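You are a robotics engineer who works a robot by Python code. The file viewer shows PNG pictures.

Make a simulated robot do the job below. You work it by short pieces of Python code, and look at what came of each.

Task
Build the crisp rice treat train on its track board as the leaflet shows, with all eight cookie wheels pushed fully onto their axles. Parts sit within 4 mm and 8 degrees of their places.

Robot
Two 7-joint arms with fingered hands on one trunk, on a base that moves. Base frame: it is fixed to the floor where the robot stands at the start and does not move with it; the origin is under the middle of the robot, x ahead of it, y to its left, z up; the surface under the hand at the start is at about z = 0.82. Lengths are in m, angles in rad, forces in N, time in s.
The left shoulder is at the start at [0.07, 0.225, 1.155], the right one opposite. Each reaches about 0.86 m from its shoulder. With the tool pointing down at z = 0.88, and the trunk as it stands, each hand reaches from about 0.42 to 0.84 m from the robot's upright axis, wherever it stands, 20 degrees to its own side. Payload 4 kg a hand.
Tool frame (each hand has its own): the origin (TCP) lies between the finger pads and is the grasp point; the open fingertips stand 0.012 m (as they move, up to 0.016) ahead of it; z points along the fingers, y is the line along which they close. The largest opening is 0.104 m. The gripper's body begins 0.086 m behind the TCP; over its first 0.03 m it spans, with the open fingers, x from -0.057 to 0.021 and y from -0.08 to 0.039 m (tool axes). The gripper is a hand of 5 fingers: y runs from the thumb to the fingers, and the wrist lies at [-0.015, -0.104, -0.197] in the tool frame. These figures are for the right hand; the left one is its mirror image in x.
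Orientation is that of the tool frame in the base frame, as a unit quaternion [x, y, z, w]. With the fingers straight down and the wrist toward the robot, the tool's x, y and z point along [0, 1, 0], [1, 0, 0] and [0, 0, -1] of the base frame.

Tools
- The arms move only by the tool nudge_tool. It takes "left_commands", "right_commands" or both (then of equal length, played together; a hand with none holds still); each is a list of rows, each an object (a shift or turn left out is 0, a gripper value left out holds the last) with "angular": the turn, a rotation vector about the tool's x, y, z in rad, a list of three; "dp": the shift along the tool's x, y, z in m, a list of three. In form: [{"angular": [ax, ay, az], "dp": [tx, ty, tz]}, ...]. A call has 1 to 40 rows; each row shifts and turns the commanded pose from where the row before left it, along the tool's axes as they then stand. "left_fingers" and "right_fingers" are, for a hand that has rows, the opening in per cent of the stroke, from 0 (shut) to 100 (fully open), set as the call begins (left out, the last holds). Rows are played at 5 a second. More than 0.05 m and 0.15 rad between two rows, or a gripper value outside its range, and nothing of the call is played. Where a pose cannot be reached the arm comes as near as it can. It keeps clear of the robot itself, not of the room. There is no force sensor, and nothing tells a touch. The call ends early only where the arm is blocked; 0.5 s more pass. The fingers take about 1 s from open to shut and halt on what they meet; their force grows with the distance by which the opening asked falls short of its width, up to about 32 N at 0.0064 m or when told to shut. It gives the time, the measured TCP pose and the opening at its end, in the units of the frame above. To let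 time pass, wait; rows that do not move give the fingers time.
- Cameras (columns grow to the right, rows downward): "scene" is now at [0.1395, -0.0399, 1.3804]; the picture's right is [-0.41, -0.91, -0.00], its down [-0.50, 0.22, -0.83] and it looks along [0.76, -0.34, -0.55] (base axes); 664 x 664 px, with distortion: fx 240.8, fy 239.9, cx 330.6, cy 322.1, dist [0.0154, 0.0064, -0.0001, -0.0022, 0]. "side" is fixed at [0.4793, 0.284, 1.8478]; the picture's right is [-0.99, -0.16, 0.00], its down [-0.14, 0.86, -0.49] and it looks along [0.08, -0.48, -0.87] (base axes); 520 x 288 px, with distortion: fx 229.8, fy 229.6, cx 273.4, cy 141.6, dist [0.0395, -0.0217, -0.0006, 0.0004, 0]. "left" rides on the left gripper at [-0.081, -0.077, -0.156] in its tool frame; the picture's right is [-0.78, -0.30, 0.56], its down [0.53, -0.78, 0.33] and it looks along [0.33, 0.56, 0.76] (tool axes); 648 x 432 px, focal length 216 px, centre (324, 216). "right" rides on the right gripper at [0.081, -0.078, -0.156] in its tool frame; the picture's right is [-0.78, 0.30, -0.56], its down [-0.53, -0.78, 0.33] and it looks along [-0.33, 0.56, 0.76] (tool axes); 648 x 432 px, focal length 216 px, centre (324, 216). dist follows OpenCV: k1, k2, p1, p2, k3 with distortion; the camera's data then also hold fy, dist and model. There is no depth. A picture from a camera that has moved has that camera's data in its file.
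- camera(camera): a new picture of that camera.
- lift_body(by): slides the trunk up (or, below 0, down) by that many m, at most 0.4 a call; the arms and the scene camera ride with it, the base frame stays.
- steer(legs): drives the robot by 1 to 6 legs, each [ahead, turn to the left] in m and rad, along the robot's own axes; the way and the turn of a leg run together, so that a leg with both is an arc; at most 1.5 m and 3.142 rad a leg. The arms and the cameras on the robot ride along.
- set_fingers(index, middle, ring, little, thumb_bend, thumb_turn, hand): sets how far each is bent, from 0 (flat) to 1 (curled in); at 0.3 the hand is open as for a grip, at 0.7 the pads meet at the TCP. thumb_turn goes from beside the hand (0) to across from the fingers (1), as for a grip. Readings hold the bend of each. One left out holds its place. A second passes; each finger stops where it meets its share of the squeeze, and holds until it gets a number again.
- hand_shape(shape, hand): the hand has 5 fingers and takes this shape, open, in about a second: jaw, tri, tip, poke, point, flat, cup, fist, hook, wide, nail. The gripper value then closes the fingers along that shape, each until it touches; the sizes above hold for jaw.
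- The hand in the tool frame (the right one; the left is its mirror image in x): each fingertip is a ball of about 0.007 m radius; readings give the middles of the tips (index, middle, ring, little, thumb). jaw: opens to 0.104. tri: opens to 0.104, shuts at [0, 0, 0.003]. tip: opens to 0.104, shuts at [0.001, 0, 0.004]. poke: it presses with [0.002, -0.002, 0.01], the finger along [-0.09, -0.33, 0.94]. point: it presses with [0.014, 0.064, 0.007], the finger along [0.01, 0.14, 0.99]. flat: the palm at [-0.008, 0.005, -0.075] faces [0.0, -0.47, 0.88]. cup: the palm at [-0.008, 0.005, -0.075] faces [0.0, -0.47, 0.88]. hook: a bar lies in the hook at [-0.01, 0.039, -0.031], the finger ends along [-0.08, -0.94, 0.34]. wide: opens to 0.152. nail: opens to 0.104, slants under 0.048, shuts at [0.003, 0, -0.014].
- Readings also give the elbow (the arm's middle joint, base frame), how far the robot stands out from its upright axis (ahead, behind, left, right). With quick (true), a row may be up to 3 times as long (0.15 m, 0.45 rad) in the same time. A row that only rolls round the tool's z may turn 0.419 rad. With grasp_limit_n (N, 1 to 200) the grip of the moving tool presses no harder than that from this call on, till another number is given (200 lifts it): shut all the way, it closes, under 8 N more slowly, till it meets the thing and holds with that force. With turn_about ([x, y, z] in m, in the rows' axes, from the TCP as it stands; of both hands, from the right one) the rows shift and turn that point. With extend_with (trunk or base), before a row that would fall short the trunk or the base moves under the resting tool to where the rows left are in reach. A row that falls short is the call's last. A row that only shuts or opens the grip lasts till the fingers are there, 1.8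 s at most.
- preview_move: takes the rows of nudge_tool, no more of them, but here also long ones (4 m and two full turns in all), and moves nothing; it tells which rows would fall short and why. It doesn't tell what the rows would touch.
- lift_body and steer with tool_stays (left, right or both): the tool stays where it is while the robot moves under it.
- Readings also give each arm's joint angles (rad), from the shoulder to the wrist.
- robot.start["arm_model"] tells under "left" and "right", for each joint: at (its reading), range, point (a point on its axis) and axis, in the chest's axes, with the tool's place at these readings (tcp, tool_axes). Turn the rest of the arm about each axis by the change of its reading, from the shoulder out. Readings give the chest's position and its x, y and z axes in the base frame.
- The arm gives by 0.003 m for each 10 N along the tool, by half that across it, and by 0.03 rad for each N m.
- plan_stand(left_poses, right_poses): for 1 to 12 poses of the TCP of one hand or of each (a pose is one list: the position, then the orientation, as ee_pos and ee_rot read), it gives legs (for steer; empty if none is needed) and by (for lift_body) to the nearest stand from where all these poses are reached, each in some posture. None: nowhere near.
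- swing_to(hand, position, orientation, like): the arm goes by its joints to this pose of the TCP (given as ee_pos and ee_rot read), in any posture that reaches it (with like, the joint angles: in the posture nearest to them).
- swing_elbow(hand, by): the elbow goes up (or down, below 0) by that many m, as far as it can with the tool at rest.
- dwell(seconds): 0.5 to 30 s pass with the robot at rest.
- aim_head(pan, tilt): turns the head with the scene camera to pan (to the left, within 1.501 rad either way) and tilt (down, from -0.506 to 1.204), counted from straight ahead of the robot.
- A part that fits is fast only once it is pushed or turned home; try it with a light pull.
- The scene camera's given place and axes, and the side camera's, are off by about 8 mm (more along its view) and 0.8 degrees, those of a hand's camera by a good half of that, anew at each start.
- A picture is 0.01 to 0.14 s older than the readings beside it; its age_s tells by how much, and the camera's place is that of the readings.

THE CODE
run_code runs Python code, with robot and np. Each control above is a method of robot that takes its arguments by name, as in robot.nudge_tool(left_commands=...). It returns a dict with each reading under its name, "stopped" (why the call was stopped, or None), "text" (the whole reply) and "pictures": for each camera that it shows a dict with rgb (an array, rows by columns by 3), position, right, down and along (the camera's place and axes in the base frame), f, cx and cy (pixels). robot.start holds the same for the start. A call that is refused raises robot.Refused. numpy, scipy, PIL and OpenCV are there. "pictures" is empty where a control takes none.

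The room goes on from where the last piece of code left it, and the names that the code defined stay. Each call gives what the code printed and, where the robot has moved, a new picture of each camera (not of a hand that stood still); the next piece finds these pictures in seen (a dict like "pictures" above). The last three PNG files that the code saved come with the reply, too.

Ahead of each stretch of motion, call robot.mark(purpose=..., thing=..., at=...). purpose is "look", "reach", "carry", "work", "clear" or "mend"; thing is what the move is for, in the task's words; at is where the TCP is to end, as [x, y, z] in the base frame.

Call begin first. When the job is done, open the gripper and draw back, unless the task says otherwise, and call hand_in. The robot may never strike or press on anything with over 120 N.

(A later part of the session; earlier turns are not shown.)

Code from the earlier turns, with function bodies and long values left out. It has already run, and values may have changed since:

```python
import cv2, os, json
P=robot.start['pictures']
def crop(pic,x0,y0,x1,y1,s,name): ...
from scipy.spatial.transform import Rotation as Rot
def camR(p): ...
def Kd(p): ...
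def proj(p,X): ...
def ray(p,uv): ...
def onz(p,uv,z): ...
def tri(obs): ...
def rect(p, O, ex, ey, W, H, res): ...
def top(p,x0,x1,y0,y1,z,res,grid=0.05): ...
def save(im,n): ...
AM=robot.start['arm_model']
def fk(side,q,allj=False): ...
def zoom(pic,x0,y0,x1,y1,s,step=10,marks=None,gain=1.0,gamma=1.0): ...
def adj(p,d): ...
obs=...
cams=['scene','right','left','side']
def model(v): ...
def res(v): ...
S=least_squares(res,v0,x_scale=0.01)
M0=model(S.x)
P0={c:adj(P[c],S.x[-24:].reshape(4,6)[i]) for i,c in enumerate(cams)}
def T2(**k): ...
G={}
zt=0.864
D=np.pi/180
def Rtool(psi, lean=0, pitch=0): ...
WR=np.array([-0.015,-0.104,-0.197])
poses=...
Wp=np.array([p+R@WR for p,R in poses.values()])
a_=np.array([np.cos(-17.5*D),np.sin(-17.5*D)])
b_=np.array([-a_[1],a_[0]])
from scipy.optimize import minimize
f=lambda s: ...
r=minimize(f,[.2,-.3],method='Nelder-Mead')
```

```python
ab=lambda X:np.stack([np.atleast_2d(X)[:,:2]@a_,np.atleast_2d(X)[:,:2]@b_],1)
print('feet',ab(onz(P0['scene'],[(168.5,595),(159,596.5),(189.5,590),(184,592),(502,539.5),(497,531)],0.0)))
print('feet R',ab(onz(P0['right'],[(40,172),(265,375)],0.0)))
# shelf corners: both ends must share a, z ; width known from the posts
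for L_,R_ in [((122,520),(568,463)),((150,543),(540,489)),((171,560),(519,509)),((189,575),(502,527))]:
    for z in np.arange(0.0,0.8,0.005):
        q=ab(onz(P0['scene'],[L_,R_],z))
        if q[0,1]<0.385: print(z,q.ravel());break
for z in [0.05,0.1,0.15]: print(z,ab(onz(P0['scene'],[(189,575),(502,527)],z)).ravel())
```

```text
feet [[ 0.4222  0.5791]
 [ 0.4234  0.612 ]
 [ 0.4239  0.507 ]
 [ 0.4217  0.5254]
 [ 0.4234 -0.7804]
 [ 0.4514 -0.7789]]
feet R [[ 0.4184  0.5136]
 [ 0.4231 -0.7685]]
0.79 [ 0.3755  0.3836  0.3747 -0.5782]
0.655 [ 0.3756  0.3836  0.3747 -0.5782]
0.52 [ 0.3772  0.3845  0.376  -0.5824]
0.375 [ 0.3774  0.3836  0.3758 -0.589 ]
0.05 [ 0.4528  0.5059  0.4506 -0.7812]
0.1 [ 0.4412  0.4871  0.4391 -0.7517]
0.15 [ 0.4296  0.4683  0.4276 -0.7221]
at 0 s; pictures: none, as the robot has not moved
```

```python
print('room',onz(P0['side'],[(476,246),(472,286),(452,98),(518,122),(400,75),(330,47)],0.0))
LIM=np.array(AM['right']['range'])
def ik(side,T,Rt,q0,it=200):
    q=np.array(q0,float)
    for _ in range(it):
        p,R,pts,axs=fk(side,q,True)
        e=np.r_[T-p,0.3*Rot.from_matrix(Rt@R.T).as_rotvec()]
        J=np.vstack([np.cross(axs,p-pts).T,0.3*axs.T])
        Jp=J.T@np.linalg.inv(J@J.T+1e-5*np.eye(6))
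        mid=LIM.mean(1);half=(LIM[:,1]-LIM[:,0])/2
        g=-((q-mid)/half)**5*0.1*(_<it-30)
        dq=Jp@e+(np.eye(7)-Jp@J)@g
        dq*=min(1,0.2/np.abs(dq).max()); q=np.clip(q+dq,LIM[:,0],LIM[:,1])
        if _>40 and np.abs(dq).max()<2e-4 and np.linalg.norm(e)<1e-4:break
    return q,np.linalg.norm(e),pts[3]
def tochest(p,R,st):
    Rz=Rot.from_euler('z',st[2]*D).as_matrix(); return Rz.T@(np.array(p)-[st[0],st[1],st[3]]),Rz.T@R
st=[0.078,-0.15,23,1.13]
for k,(p,R) in poses.items():
    T,Rt=tochest(p,R,st); q,e,el=ik('right',T,Rt,[1.2,1.0,-0.5,1.2,1.0,-1,0],100)
    print(k.ljust(7),np.round(q,2),'%.4f'%e,'elbow z %.2f'%(el[2]+st[3]),'d %.3f'%np.linalg.norm(T+Rt@WR-[0.07,-0.225,0]))
```

```text
room [[-0.9506 -0.1099  0.    ]
 [-0.8613  0.156   0.    ]
 [-1.0666 -1.5208  0.    ]
 [-1.624  -1.3146  0.    ]
 [-0.5846 -1.7682 -0.    ]
 [ 0.1815 -2.1053  0.    ]]
green   [ 0.34  2.4  -2.2   2.2   1.63  0.73  0.25] 0.0000 elbow z 1.34 d 0.327
greenP  [ 1.95  0.41 -1.94  1.86  1.4  -1.74  2.35] 0.0000 elbow z 1.24 d 0.415
eng     [ 0.59  1.63 -0.98  1.08  2.49 -1.22 -1.63] 0.0000 elbow z 1.14 d 0.569
engP    [ 1.7   0.07 -1.64  1.13  1.12 -1.84  1.94] 0.0000 elbow z 1.17 d 0.563
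engP2   [ 1.19  0.02 -1.16  1.1   0.41 -1.92  1.78] 0.0000 elbow z 1.01 d 0.566
w1      [ 0.75  2.13 -1.43  2.5   0.47 -0.76  1.67] 0.0000 elbow z 1.25 d 0.240
w3      [ 0.93  1.79 -1.3   1.78  2.27 -0.83 -1.18] 0.0000 elbow z 1.16 d 0.435
w5      [ 0.38  1.92 -1.02  1.9   1.3  -0.1  -0.29] 0.0000 elbow z 1.22 d 0.405
w6      [ 0.17  1.29 -0.04  1.11  1.78 -0.91 -1.52] 0.0000 elbow z 1.04 d 0.564
w7      [ 0.24  1.3   0.1   0.58  1.92 -1.32 -2.13] 0.0000 elbow z 1.05 d 0.624
w8      [ 1.84  1.81 -2.07  1.07  2.44 -1.02 -2.12] 0.0000 elbow z 1.10 d 0.571
farP    [ 1.29  0.04 -0.99  0.58  1.06 -0.99 -0.19] 0.0000 elbow z 1.05 d 0.625
nearP   [ 1.24 -0.07 -1.29  1.    0.43 -1.21  0.35] 0.0000 elbow z 1.03 d 0.581
nearP4  [ 1.    0.61 -1.34  2.29  0.33 -1.72  0.66] 0.0000 elbow z 0.98 d 0.303
coup    [ 1.29  2.57 -2.03  1.64  2.41 -0.43 -0.88] 0.0266 elbow z 1.20 d 0.466
boil    [ 0.66  2.12 -1.55  1.64  1.29 -1.    2.1 ] 0.0000 elbow z 1.25 d 0.465
boilP   [ 1.65 -0.4  -0.87  0.03  0.26 -1.59  1.44] 0.0384 elbow z 1.15 d 0.652
boilP2  [ 1.47 -0.4  -0.88  0.03  0.18 -1.47  1.54] 0.0377 elbow z 1.09 d 0.651
cab     [ 0.41  1.57 -0.58  1.87  0.95 -1.04  1.08] 0.0000 elbow z 1.13 d 0.412
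pink    [ 0.51  2.   -1.32  1.48  1.35 -0.45  1.17] 0.0000 elbow z 1.24 d 0.500
brown   [ 0.79  2.07 -1.66  1.38  1.7  -0.33  0.68] 0.0000 elbow z 1.23 d 0.519
roof    [ 0.91  2.11 -1.64  1.73  1.75 -0.26  0.14] 0.0000 elbow z 1.22 d 0.447
m1      [ 0.45  1.44 -0.55  1.27  0.97 -1.01  0.96] 0.0000 elbow z 1.09 d 0.540
mP      [ 1.49 -0.03 -1.17  0.82  0.75 -1.36  0.83] 0.0000 elbow z 1.11 d 0.604
red     [ 0.93  2.51 -1.99  2.16  0.31 -0.4   1.89] 0.0000 elbow z 1.28 d 0.338
at 0 s; pictures: none, as the robot has not moved
```

```python
LOG=[]   # every reply with pictures
def keep(r,tag=''):
    r['tag']=tag; LOG.append(r)
    if r.get('stopped'): print('STOPPED',r['stopped'])
    return r
keep(robot.start,'start')
def brief(r,s='right'):
    print(r['tag'],'t',r['clock'],s,r[s+'_ee_pos'],r[s+'_ee_rot'],'w',r[s+'_width'],'base',r['robot x, y, heading'],'chest',r['chest position'],list(r['pictures'].keys()))
robot.mark(purpose='reach',thing='engine chassis (drive to the work stand)',at=[0.56,-0.385,1.06])
r=keep(robot.steer(legs=[[0,-62.5*D]]),'turn1');brief(r)
for k in r['pictures']: print(k,r['pictures'][k]['position'])
```

```text
turn1 t 3.4 right [-0.1916, -0.4999, 1.0624] [0.971, 0.241, 0.0, 0.0] w 0.1034 base [-0.0018, 0.0027, -1.086] chest [-0.0003, 0.0001, 1.155] []
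at 3 s; pictures: scene, right, left, side
```

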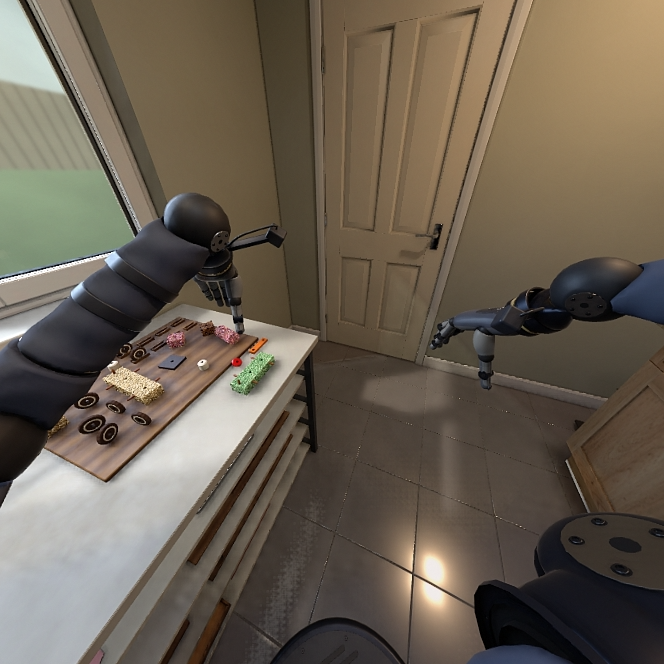

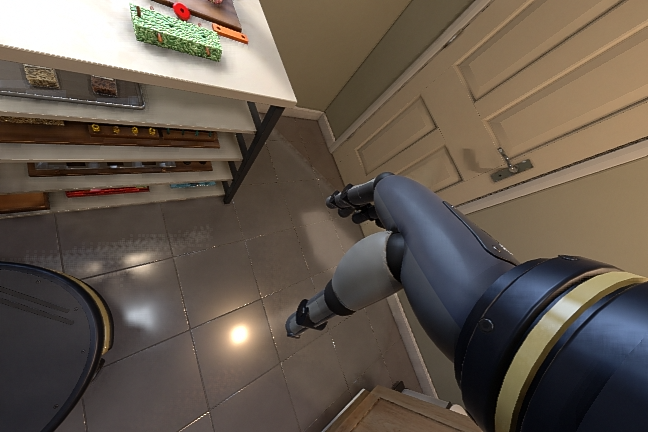

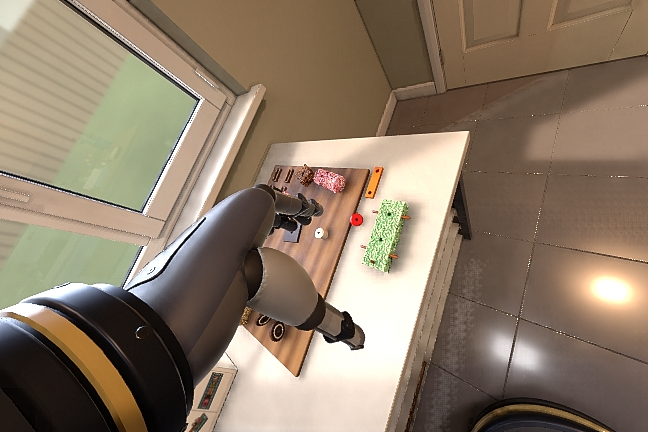

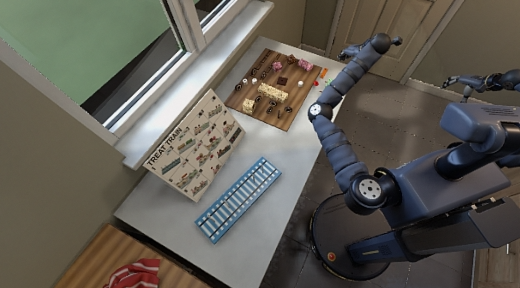

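```python
def grab():
    LOG[-1]['seen']=dict(seen); return seen
grab()
print(r['text'])
for k in seen: print(k,{a:b for a,b in seen[k].items() if a!='rgb'})
save(zoom(seen['right'],120,0,260,70,9),'a.png')
save(zoom(seen['scene'],60,310,290,450,6),'b.png')
r=keep(robot.steer(legs=[[0.168,0]]),'drive');brief(r)
```

```text
clock: 3.4
left_ee_pos: [0.2557, -0.5546, 1.119]
left_ee_rot: [0.971, 0.241, 0.0, 0.0]
left_width: 0.1033
left_shape: jaw
left_bend: [0.3, 0.3, 0.3, 0.3, 0.3, 0.97]
left_fingertips: [[-0.0059, 0.0578, 0.0028], [0.0109, 0.0585, 0.0036], [0.0267, 0.0605, 0.0005], [0.0432, 0.0569, -0.019], [-0.0007, -0.0594, 0.0019]]
left_joint angles: [1.52, 0.045, -0.958, 1.356, 0.733, -1.847, 0.96]
left_elbow: [0.3856, -0.2515, 1.1492]
right_ee_pos: [-0.1916, -0.4999, 1.0624]
right_ee_rot: [0.971, 0.241, 0.0, 0.0]
right_width: 0.1034
right_shape: jaw
right_bend: [0.3, 0.3, 0.3, 0.3, 0.3, 0.97]
right_fingertips: [[0.006, 0.0574, 0.0027], [-0.0107, 0.0594, 0.0047], [-0.0279, 0.0592, -0.0001], [-0.043, 0.0569, -0.0188], [-0.0004, -0.0586, 0.0025]]
right_joint angles: [0.614, 2.351, -0.62, 2.356, 1.894, -0.634, 0.37]
right_elbow: [-0.4376, -0.1786, 1.3465]
trunk travel left (down, up): [-0.65, 0.29]
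robot x, y, heading: [-0.0018, 0.0027, -1.086]
stands out: [0.686, 0.27, 0.308, 0.543]
chest position: [-0.0003, 0.0001, 1.155]
chest axes: [[0.4674, -0.884, 0.0], [0.884, 0.4674, 0.0003], [-0.0003, -0.0002, 1.0]]
head pan, tilt: [-0.419, 0.583]
scene {'position': array([ 0.0297, -0.1419,  1.3804]), 'right': array([-0.9977, -0.0681, -0.0003]), 'down': array([-0.0373,  0.5496, -0.8346]), 'along': array([ 0.057 , -0.8327, -0.5508]), 'f': 240.8, 'cx': 330.6, 'cy': 322.1, 'fy': 239.9, 'dist': array([ 0.0154,  0.0064, -0.0001, -0.0022,  0.    ]), 'model': 'radial', 'age_s': 0.038}
right {'position': array([-0.1549, -0.3941,  1.2194]), 'right': array([-0.5482, -0.6246,  0.5561]), 'down': array([-0.8356,  0.4365, -0.3335]), 'along': array([-0.0344, -0.6475, -0.7612]), 'f': 216.1, 'cx': 324.0, 'cy': 216.0, 'age_s': 0.027}
left {'position': array([ 0.1482, -0.5248,  1.2775]), 'right': array([-0.8252, -0.0999, -0.556 ]), 'down': array([ 0.1102,  0.9368, -0.3318]), 'along': array([ 0.554 , -0.335 , -0.7622]), 'f': 216.1, 'cx': 324.0, 'cy': 216.0, 'age_s': 0.026}
side {'position': array([0.4793, 0.284 , 1.8478]), 'right': array([-0.987 , -0.1608,  0.    ]), 'down': array([-0.1401,  0.86  , -0.4907]), 'along': array([ 0.0789, -0.4843, -0.8713]), 'f': 229.8, 'cx': 273.4, 'cy': 141.6, 'fy': 229.6, 'dist': array([ 0.0395, -0.0217, -0.0006,  0.0004,  0.    ]), 'model': 'radial', 'age_s': 0.059}
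drive t 5.5 right [-0.1145, -0.6468, 1.0642] [0.971, 0.24, 0.0, 0.0] w 0.1036 base [0.081, -0.1487, -1.083] chest [0.0785, -0.1489, 1.1543] []
at 5 s; pictures: scene, right, left, side, a.png, b.png
```

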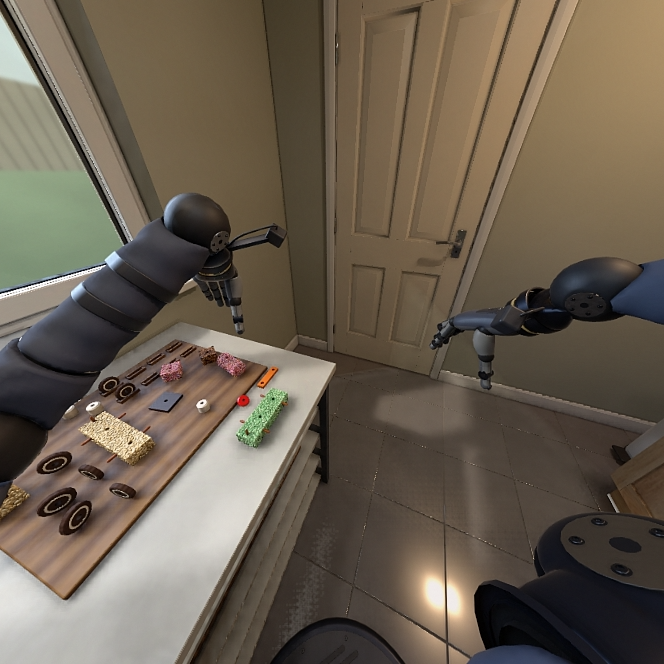

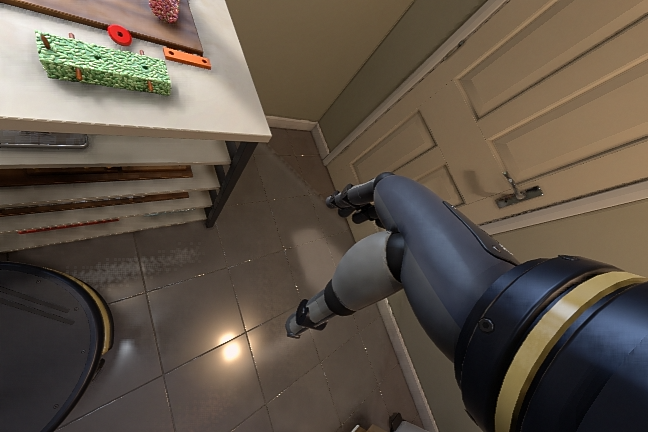

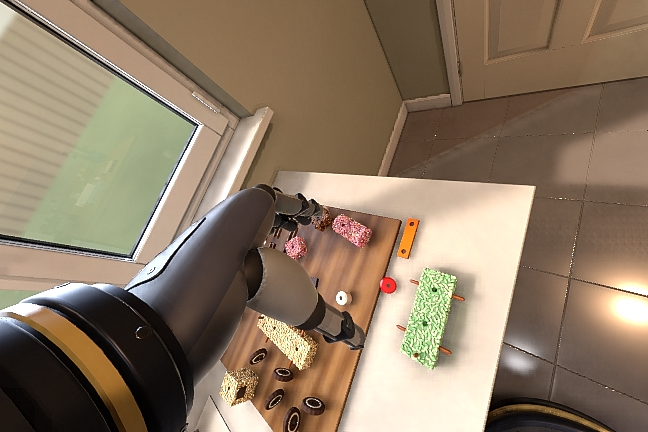

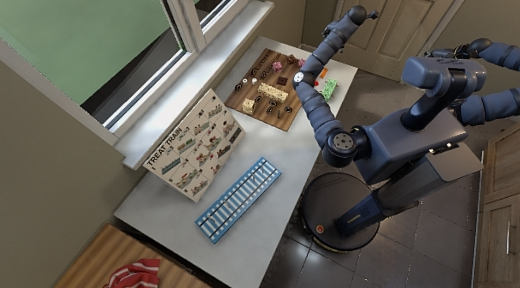

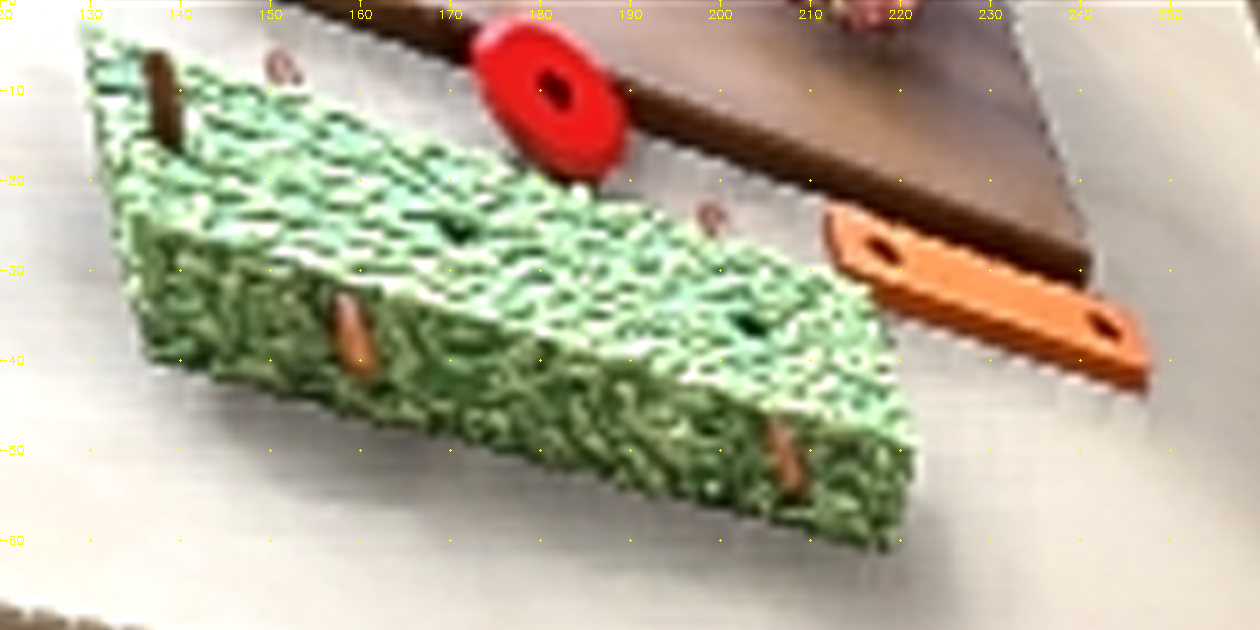

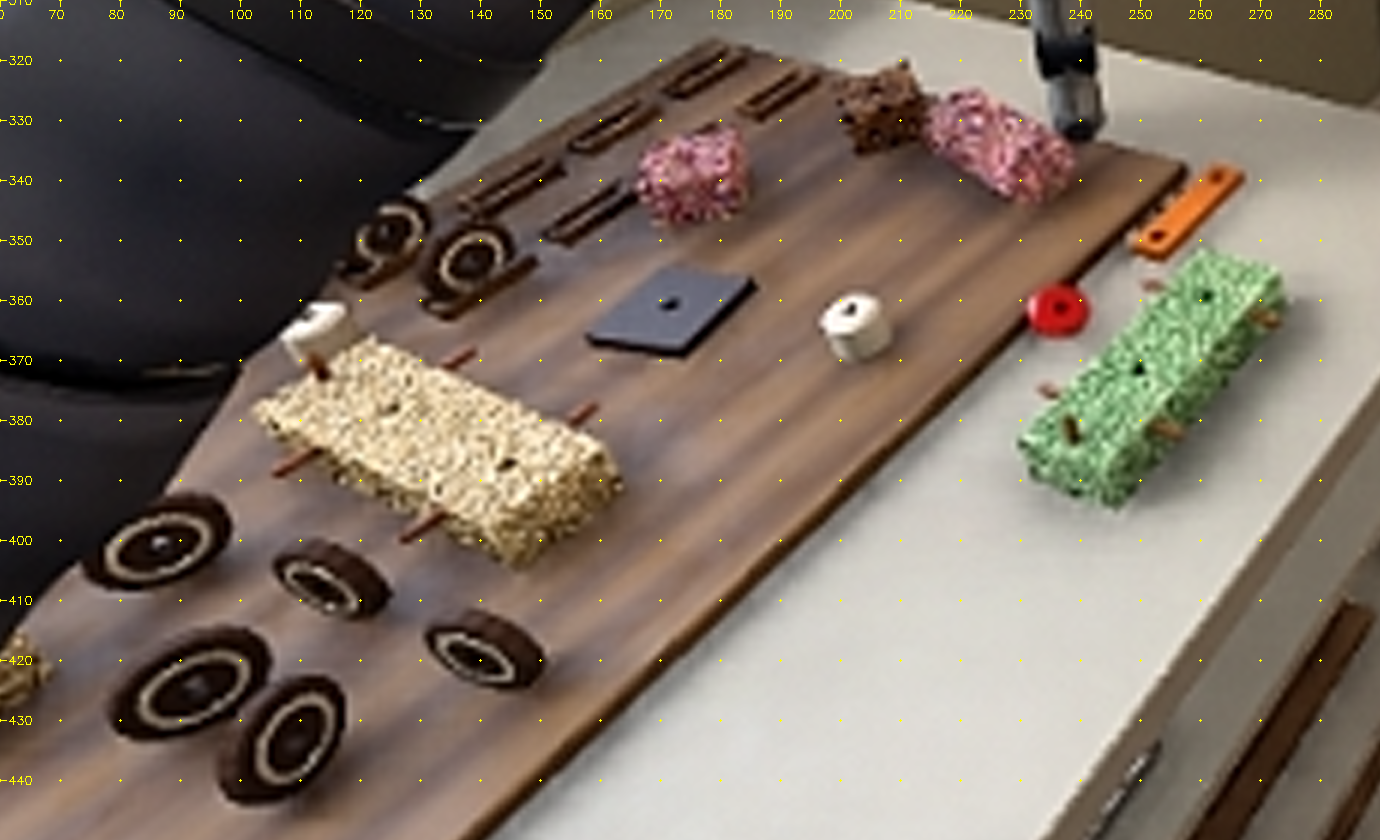

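```python
grab()
save(zoom(seen['right'],25,15,220,105,7),'a.png')
save(zoom(seen['left'],375,205,480,375,8),'b.png')
save(zoom(seen['left'],210,305,340,432,10),'c.png')
```

```text
at 5 s; pictures: a.png, b.png, c.png
```

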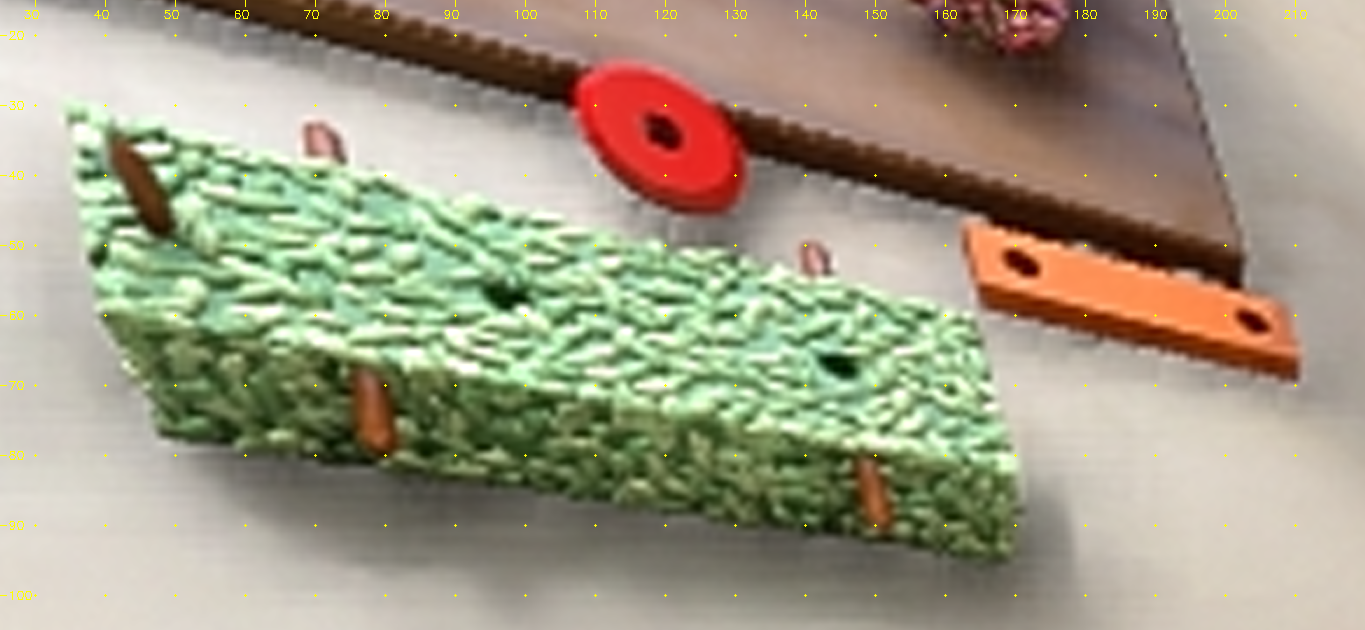

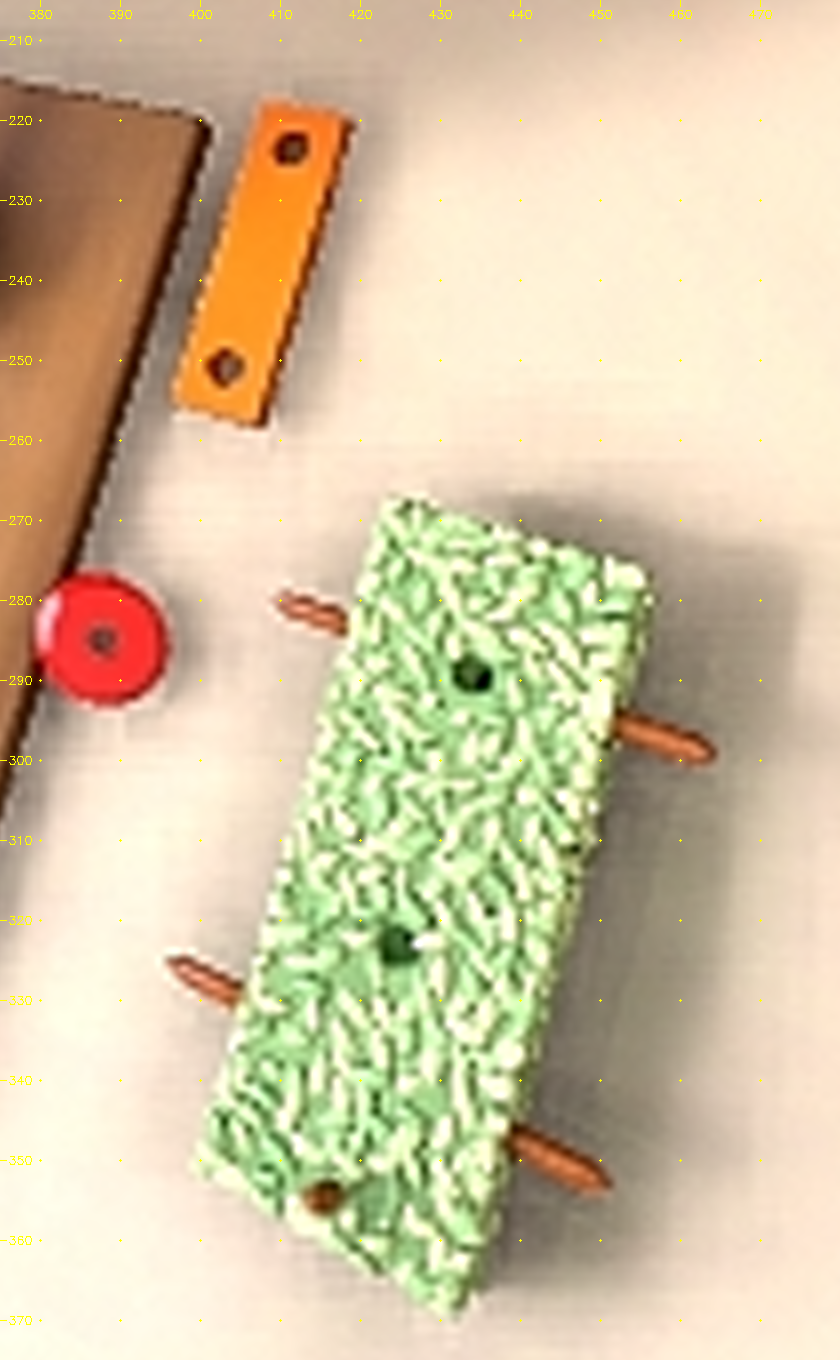

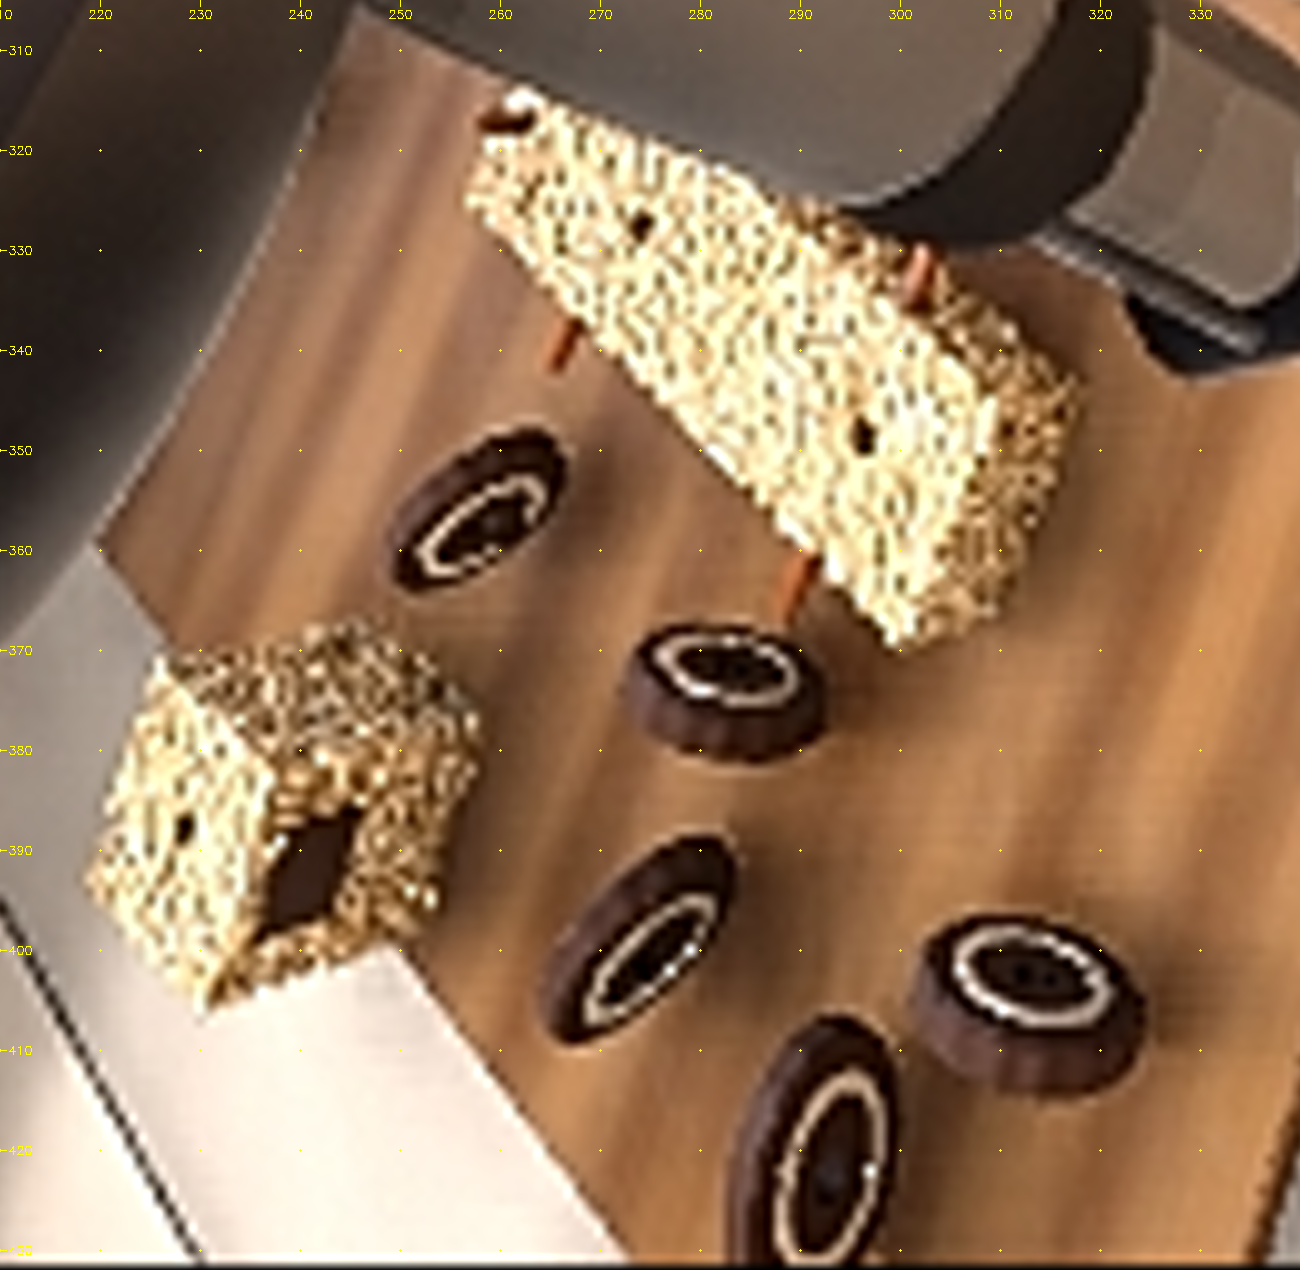

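```python
robot.mark(purpose='reach',thing='green wagon chassis',at=[0.31,-0.66,0.85])
r=keep(robot.steer(legs=[[0,45.0*D]]),'turn2');brief(r)
```

```text
turn2 t 8.1 right [0.2954, -0.6373, 1.0625] [0.805, 0.593, -0.001, 0.0] w 0.1036 base [0.0801, -0.1495, -0.302] chest [0.0787, -0.1492, 1.1545] []
at 8 s; pictures: scene, right, left, side
```

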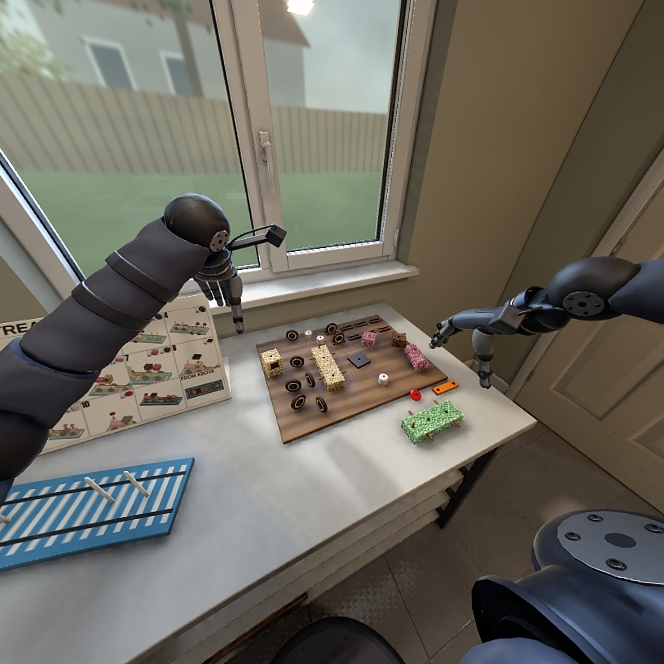

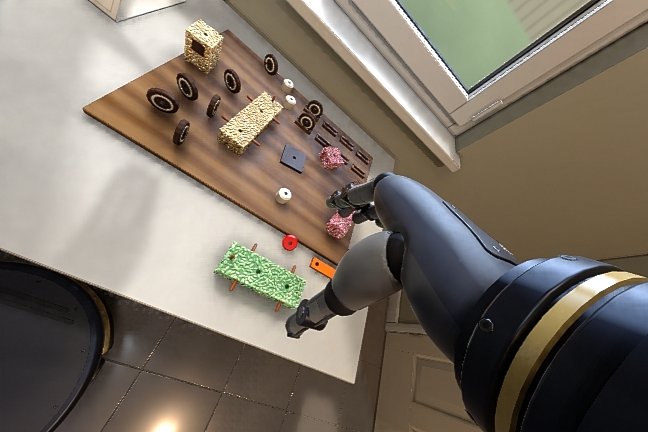

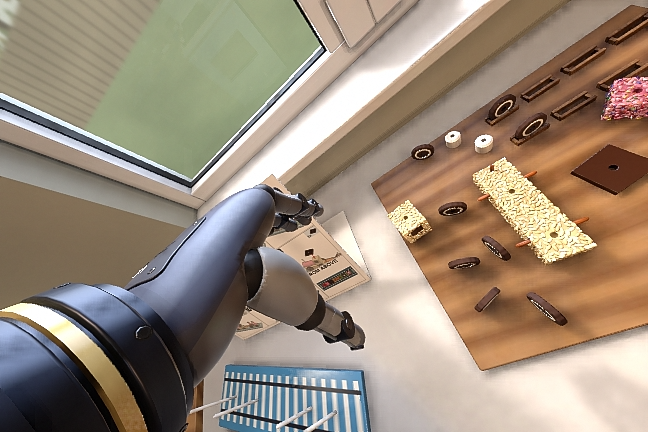

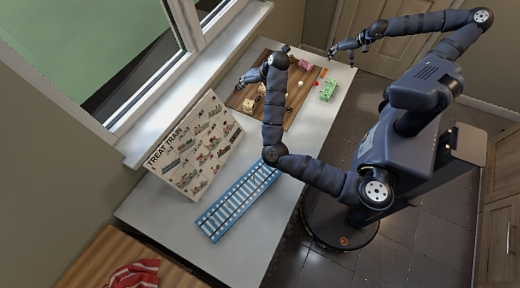

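```python
grab(); LOG[0]['seen']=P
def pic(i,c): return LOG[i]['seen'][c]
PT={'gh1':[0.315,-0.6427,0.8535],'gh2':[0.2978,-0.6992,0.8535],'eh1':[0.5687,-0.5535,0.864],'eh2':[0.6437,-0.5799,0.864],
'cp1':[0.3534,-0.7714,0.831],'cp2':[0.3359,-0.8296,0.831],'red':[0.3844,-0.7071,0.832],'roof':[0.5833,-0.6889,0.838],
'm1':[0.7932,-0.6309,0.860],'m2':[0.7397,-0.6452,0.860],'m3':[0.4733,-0.6671,0.860],'cab':[0.7281,-0.4455,0.8952],
'cNL':M0['cNL'],'cFL':M0['cFL'],'cNR':M0['cNR'],'tNR':[0.1376,-0.8664,0.828],'lBR':M0['lBR'],'FR':M0['FR'],'NR':M0['NR'],'FL':M0['FL']}
PT={k:np.array(v,float) for k,v in PT.items()}
MD={c:S.x[-24:].reshape(4,6)[i] for i,c in enumerate(cams)}
def cam(i,c): return adj(pic(i,c),MD[c])
def montage(items,half=9,s=7,cols=11):
    tiles=[]
    for lab,p,uv in items:
        u,v=np.round(uv).astype(int)
        t=zoom(p,u-half,v-half,u+half,v+half,s,step=0,marks=[uv])
        cv2.putText(t,lab,(2,11),0,0.4,(255,255,0),1); cv2.putText(t,'%d,%d'%(u,v),(2,t.shape[0]-4),0,0.38,(255,255,0),1)
        t[-1]=0;t[:,-1]=0;tiles.append(t)
    while len(tiles)%cols: tiles.append(np.zeros_like(tiles[0]))
    return np.vstack([np.hstack(tiles[i:i+cols]) for i in range(0,len(tiles),cols)])
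def darkblob(p,uv,search=4,rad=3.0):
    g=p['rgb'].astype(np.float32).max(2) if False else p['rgb'].astype(np.float32).mean(2)
    gs=cv2.GaussianBlur(g,(0,0),max(0.8,rad*0.4)); u,v=np.round(uv).astype(int)
    w=gs[v-search:v+search+1,u-search:u+search+1]; j,i=np.unravel_index(w.argmin(),w.shape); c=np.array([u-search+i,v-search+j],float)
    n=int(np.ceil(rad*1.6))+1
    for _ in range(4):
        u,v=np.round(c).astype(int); yy,xx=np.mgrid[v-n:v+n+1,u-n:u+n+1]; w=g[v-n:v+n+1,u-n:u+n+1]
        d=np.hypot(xx-c[0],yy-c[1]); bg=np.median(w[d>rad*1.2]); lo=w[d<rad].min()
        wt=np.clip((lo+0.7*(bg-lo)-w)/(0.35*(bg-lo)+1e-6),0,1)*(d<rad*1.3)
        c=np.array([(wt*xx).sum(),(wt*yy).sum()])/wt.sum()
    return c
def inview(p,X,m=10):
    c=(np.array(X)-p['position'])@camR(p)
    if c[2]<0.03: return False
    u,v=proj(p,X)[0]; h,w=p['rgb'].shape[:2]; return m<u<w-m and m<v<h-m
items=[];OB={}
for i in range(4):
    for c in ['right','left','scene']:
        p=cam(i,c)
        for k in list(PT)[:12]:
            if not inview(p,PT[k]): continue
            uv=proj(p,PT[k])[0]; rad=np.linalg.norm(proj(p,PT[k]+[.004,0,0])[0]-uv)*.5+np.linalg.norm(proj(p,PT[k]+[0,.004,0])[0]-uv)*.5
            try: b=darkblob(p,uv,3,max(rad*1.1,1.5))
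            except Exception: continue
            if not np.isfinite(b).all(): continue
            OB[(i,c,k)]=b; items.append(('%d%s %s'%(i,c[0],k),p,b))
print(len(items)); save(montage(items,cols=12,half=8),'a.png')
```

```text
112
at 8 s; pictures: a.png
```

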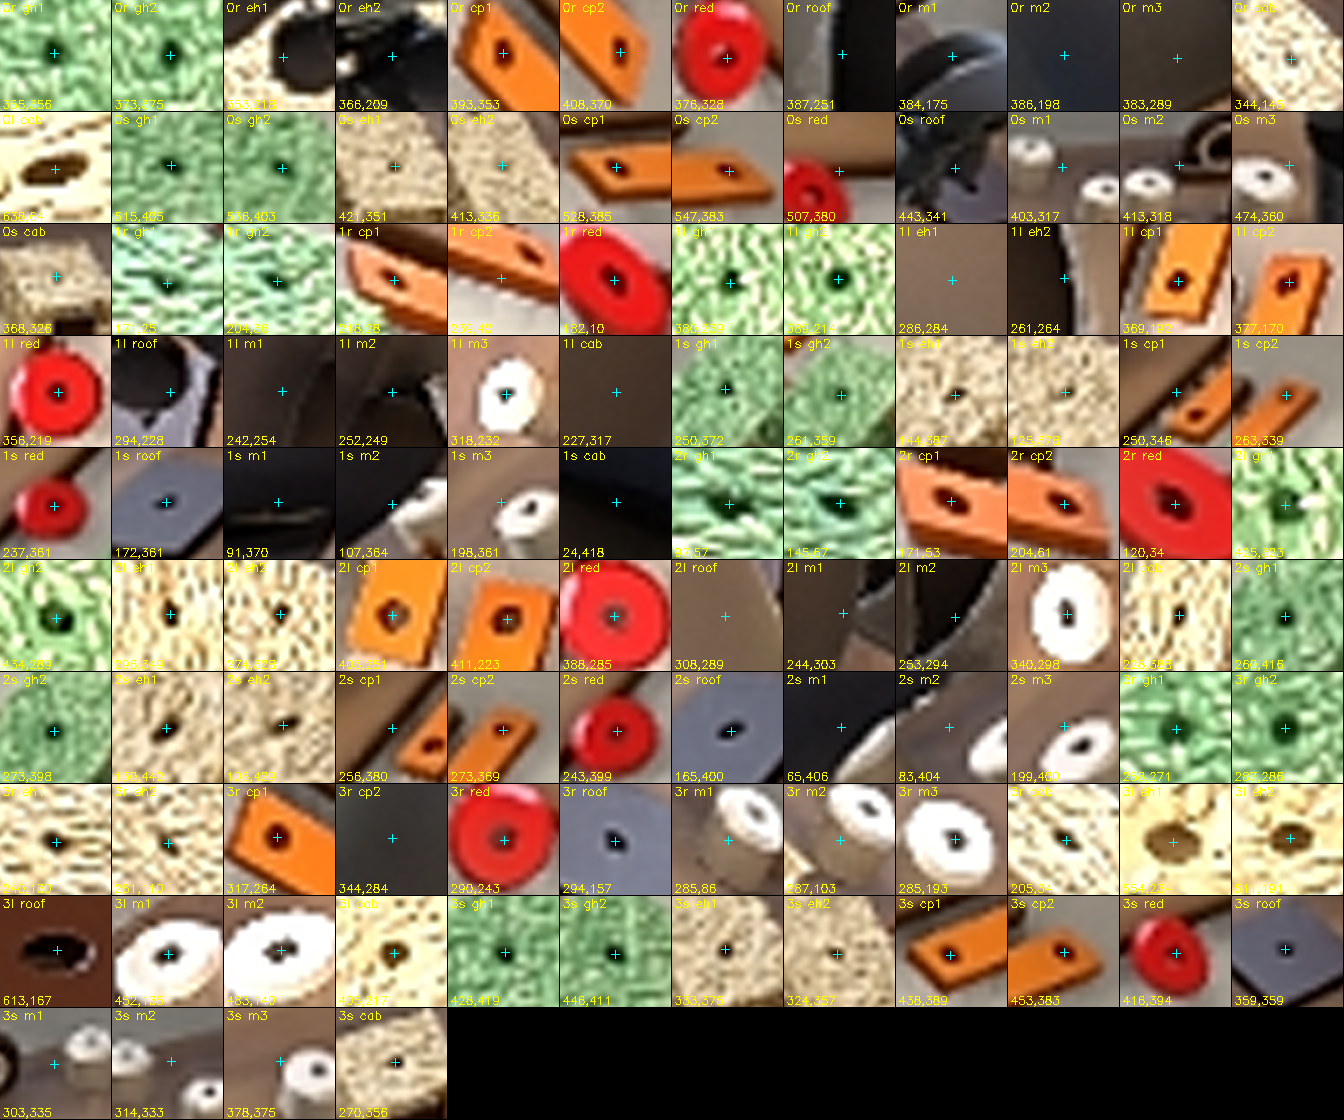

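```python
bad={'0r':'eh1 eh2 roof m1 m2 m3','0s':'red roof m1 m2 m3','1r':'cp2','1l':'eh1 eh2 roof m1 m2 cab','1s':'cp1 m1 m2 m3 cab','2l':'roof m1 m2','2s':'cp1 m1 m2 m3','3r':'cp2 m1 m2','3s':'m1 m2 m3','3l':'roof'}
CN={'r':'right','l':'left','s':'scene'}
for kk,v in bad.items():
    for k in v.split(): OB.pop((int(kk[0]),CN[kk[1]],k),None)
for key,uv in {(0,'scene','red'):(503.2,383.8),(0,'scene','m1'):(398,313.7),(0,'scene','m2'):(409,320),(0,'scene','m3'):(470.7,361),(1,'right','cp2'):(242.6,36.2),(1,'scene','cp1'):(252.8,349.2),(1,'scene','m3'):(201.5,361.5),(3,'left','roof'):(613,167.3)}.items(): OB[key]=np.array(uv,float)
for key,uv in {(3,'right','m1'):(288,81.5),(3,'right','m2'):(291,98.5),(3,'scene','m1'):(308,332),(3,'scene','m2'):(319.5,337.5),(3,'scene','m3'):(383.5,376.3),(2,'scene','m3'):(201.5,403),(2,'scene','cp1'):(262,382.5)}.items():
    OB[key]=darkblob(pic(key[0],key[1]),uv,1,1.5); print(key,OB[key])
for c in obs:
    for k,uv in obs[c].items():
        if k=='NRb':continue
        OB[(0,c,k)]=np.array(uv,float); PT.setdefault(k,M0[k].copy())
for k,uv in dict(eh1=(281,94.6),eh2=(268.4,89),m1=(244.3,80),m2=(254,79.3),m3=(300.3,82.3),roof=(281.7,80),cab=(248,103.3)).items(): OB[(0,'side',k)]=np.array(uv,float)
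items=[]
for i in range(1,4):
    for c in ['right','left','scene']:
        p=cam(i,c)
        for k in ['cNL','cFL','cNR','tNR','lBR','FR','NR','FL','t0','t1','t2','t3']:
            if inview(p,PT[k],5): items.append(('%d%s %s'%(i,c[0],k),p,np.round(proj(p,PT[k])[0])))
print(len(items)); save(montage(items,cols=8,half=8,s=10),'a.png')
```

```text
(3, 'right', 'm1') [288.9622  82.2842]
(3, 'right', 'm2') [291.0477  98.5238]
(3, 'scene', 'm1') [308. 331.]
(3, 'scene', 'm2') [320. 337.]
(3, 'scene', 'm3') [383.5 376. ]
(2, 'scene', 'm3') [201.3013 402.5975]
(2, 'scene', 'cp1') [261.9257 382.4628]
39
at 8 s; pictures: a.png
```

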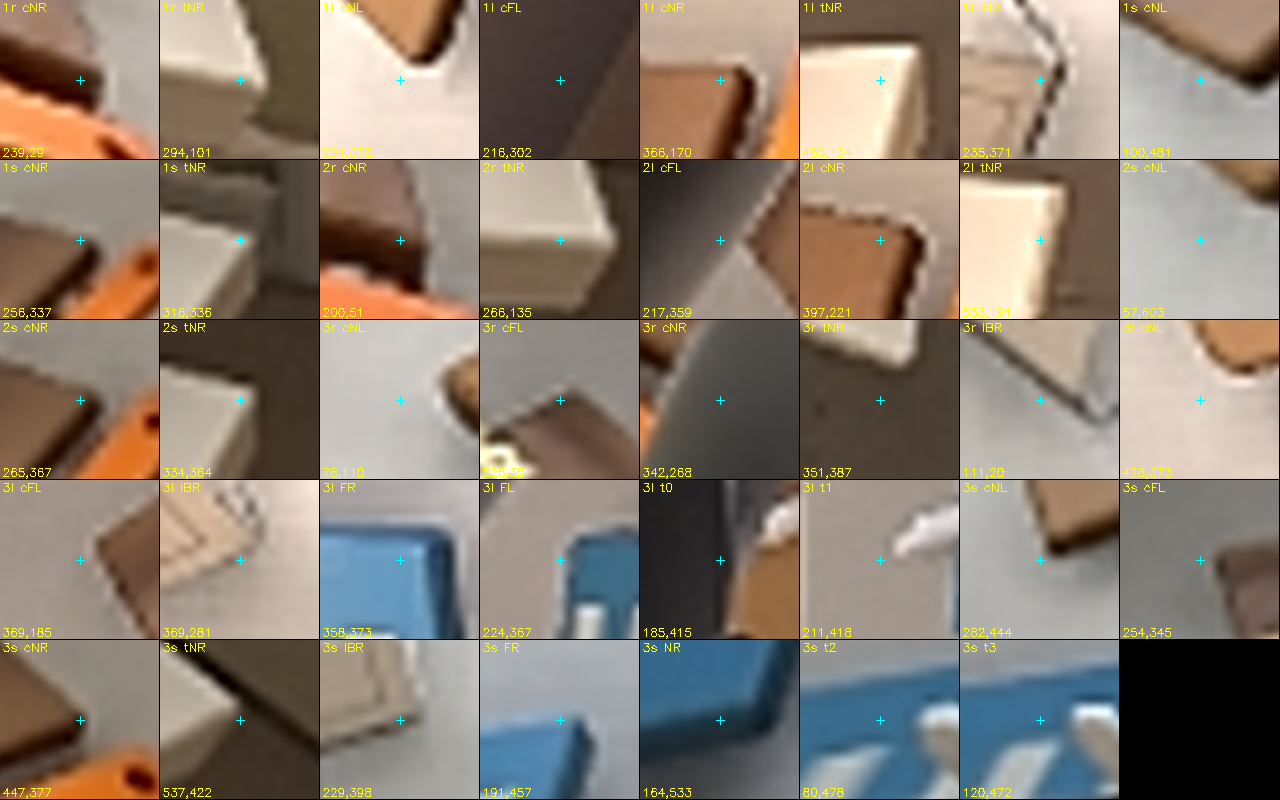

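```python
add={'1r':dict(cNR=(241.0,28.2),tNR=(296.5,101.2)),'1l':dict(cNL=(303,376.2),cNR=(368.5,168.6),tNR=(468.5,130.6),lBR=(237.2,369.8)),'1s':dict(cNL=(105.5,480.5),cNR=(257.2,337.3),tNR=(317.2,335.4)),
'2r':dict(cNR=(202.5,51.3),tNR=(271.3,135)),'2l':dict(cNR=(400.5,219.6),tNR=(535.2,185.5)),'2s':dict(cNR=(266.7,366.8),tNR=(335.4,363)),
'3r':dict(cNL=(82.3,108),cFL=(227.4,30),tNR=(354.5,383),lBR=(116.8,22)),'3l':dict(cNL=(481.5,372.3),cFL=(370.6,183.5),lBR=(371.2,278.5),FR=(362,369.8),FL=(225,364.3),t1=(212.5,417)),
'3s':dict(cNL=(283,442.8),cFL=(255.4,344.2),cNR=(447.4,376.8),tNR=(536.7,420.7),lBR=(231,397.7),FR=(193.2,456.6),NR=(168,531.5),t2=(85,477),t3=(124.5,471))}
for kk,d in add.items():
    for k,uv in d.items(): OB[(int(kk[0]),CN[kk[1]],k)]=np.array(uv,float)
def chest(r): return np.array(r['chest position']),Rot.from_matrix(np.array(r['chest axes']).T).as_matrix()
MT={'right':np.array([0.081,-0.0775,-0.156]),'left':np.array([-0.081,-0.0775,-0.156])}
for s in ['right','left']:
    for r in LOG:
        c,Rc=chest(r); T,Rt=fk(s,r[s+'_joint angles']); p=r['seen'][s]
        Re=Rot.from_quat(r[s+'_ee_rot']).as_matrix()
        print(s,'ee',Rc.T@(r[s+'_ee_pos']-c),'fk',T,'cam',Rc.T@(p['position']-Re@MT[s]-c),'camrot',Rot.from_matrix(Rc.T@camR(p)).as_rotvec(),'eerot',Rot.from_matrix(Rtool(0).T@Rc.T@Re).as_rotvec())
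for r in LOG:
    c,Rc=chest(r);p=r['seen']['scene'];print(Rc.T@(p['position']-c),Rot.from_matrix(Rc.T@camR(p)).as_rotvec())
```

```text
right ee [ 0.3543 -0.4015 -0.0914] fk [ 0.3521 -0.4026 -0.0917] cam [ 0.352  -0.4027 -0.0915] camrot [ 2.528  -1.5122  1.0827] eerot [-0.0002 -0.003   0.    ]
right ee [ 0.3526 -0.4029 -0.0925] fk [ 0.3519 -0.4023 -0.0922] cam [ 0.3537 -0.4019 -0.0915] camrot [ 2.5289 -1.5151  1.0857] eerot [-0.     -0.0003 -0.0002]
right ee [ 0.3503 -0.4029 -0.0904] fk [ 0.3519 -0.4022 -0.0922] cam [ 0.3513 -0.4021 -0.0917] camrot [ 2.5279 -1.5157  1.0859] eerot [ 0.0009 -0.0001  0.0006]
right ee [ 0.3513 -0.4023 -0.0918] fk [ 0.3521 -0.4022 -0.0917] cam [ 0.3523 -0.4021 -0.0912] camrot [ 2.5285 -1.5167  1.0841] eerot [ 0.0013 -0.0023  0.0009]
left ee [ 0.6094 -0.0318 -0.0356] fk [ 0.6095 -0.0316 -0.0356] cam [ 0.6108 -0.0327 -0.0352] camrot [-1.2525  2.0904  0.0017] eerot [-0.0016  0.0012 -0.    ]
left ee [ 0.61  -0.033 -0.036] fk [ 0.6099 -0.0312 -0.0359] cam [ 0.6109 -0.0331 -0.0335] camrot [-1.2519  2.0915  0.0007] eerot [-0.     -0.0003 -0.0002]
left ee [ 0.6092 -0.0318 -0.0361] fk [ 0.6099 -0.0312 -0.0359] cam [ 0.6092 -0.0316 -0.0348] camrot [-1.2526  2.0909  0.003 ] eerot [0.0004 0.0018 0.0006]
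left ee [ 0.6099 -0.0314 -0.0358] fk [ 0.6098 -0.0313 -0.036 ] cam [ 0.61   -0.0333 -0.0353] camrot [-1.2501  2.0892  0.0007] eerot [ 0.0001 -0.0007 -0.0007]
[ 0.1393 -0.04    0.2254] [-1.3008  2.0016 -1.0775]
[ 0.1396 -0.0398  0.2254] [-1.3009  2.0017 -1.0775]
[ 0.1386 -0.0395  0.2262] [-1.3009  2.0016 -1.0774]
[ 0.1391 -0.04    0.226 ] [-1.3009  2.0016 -1.0775]
at 8 s; pictures: none, as the robot has not moved
```

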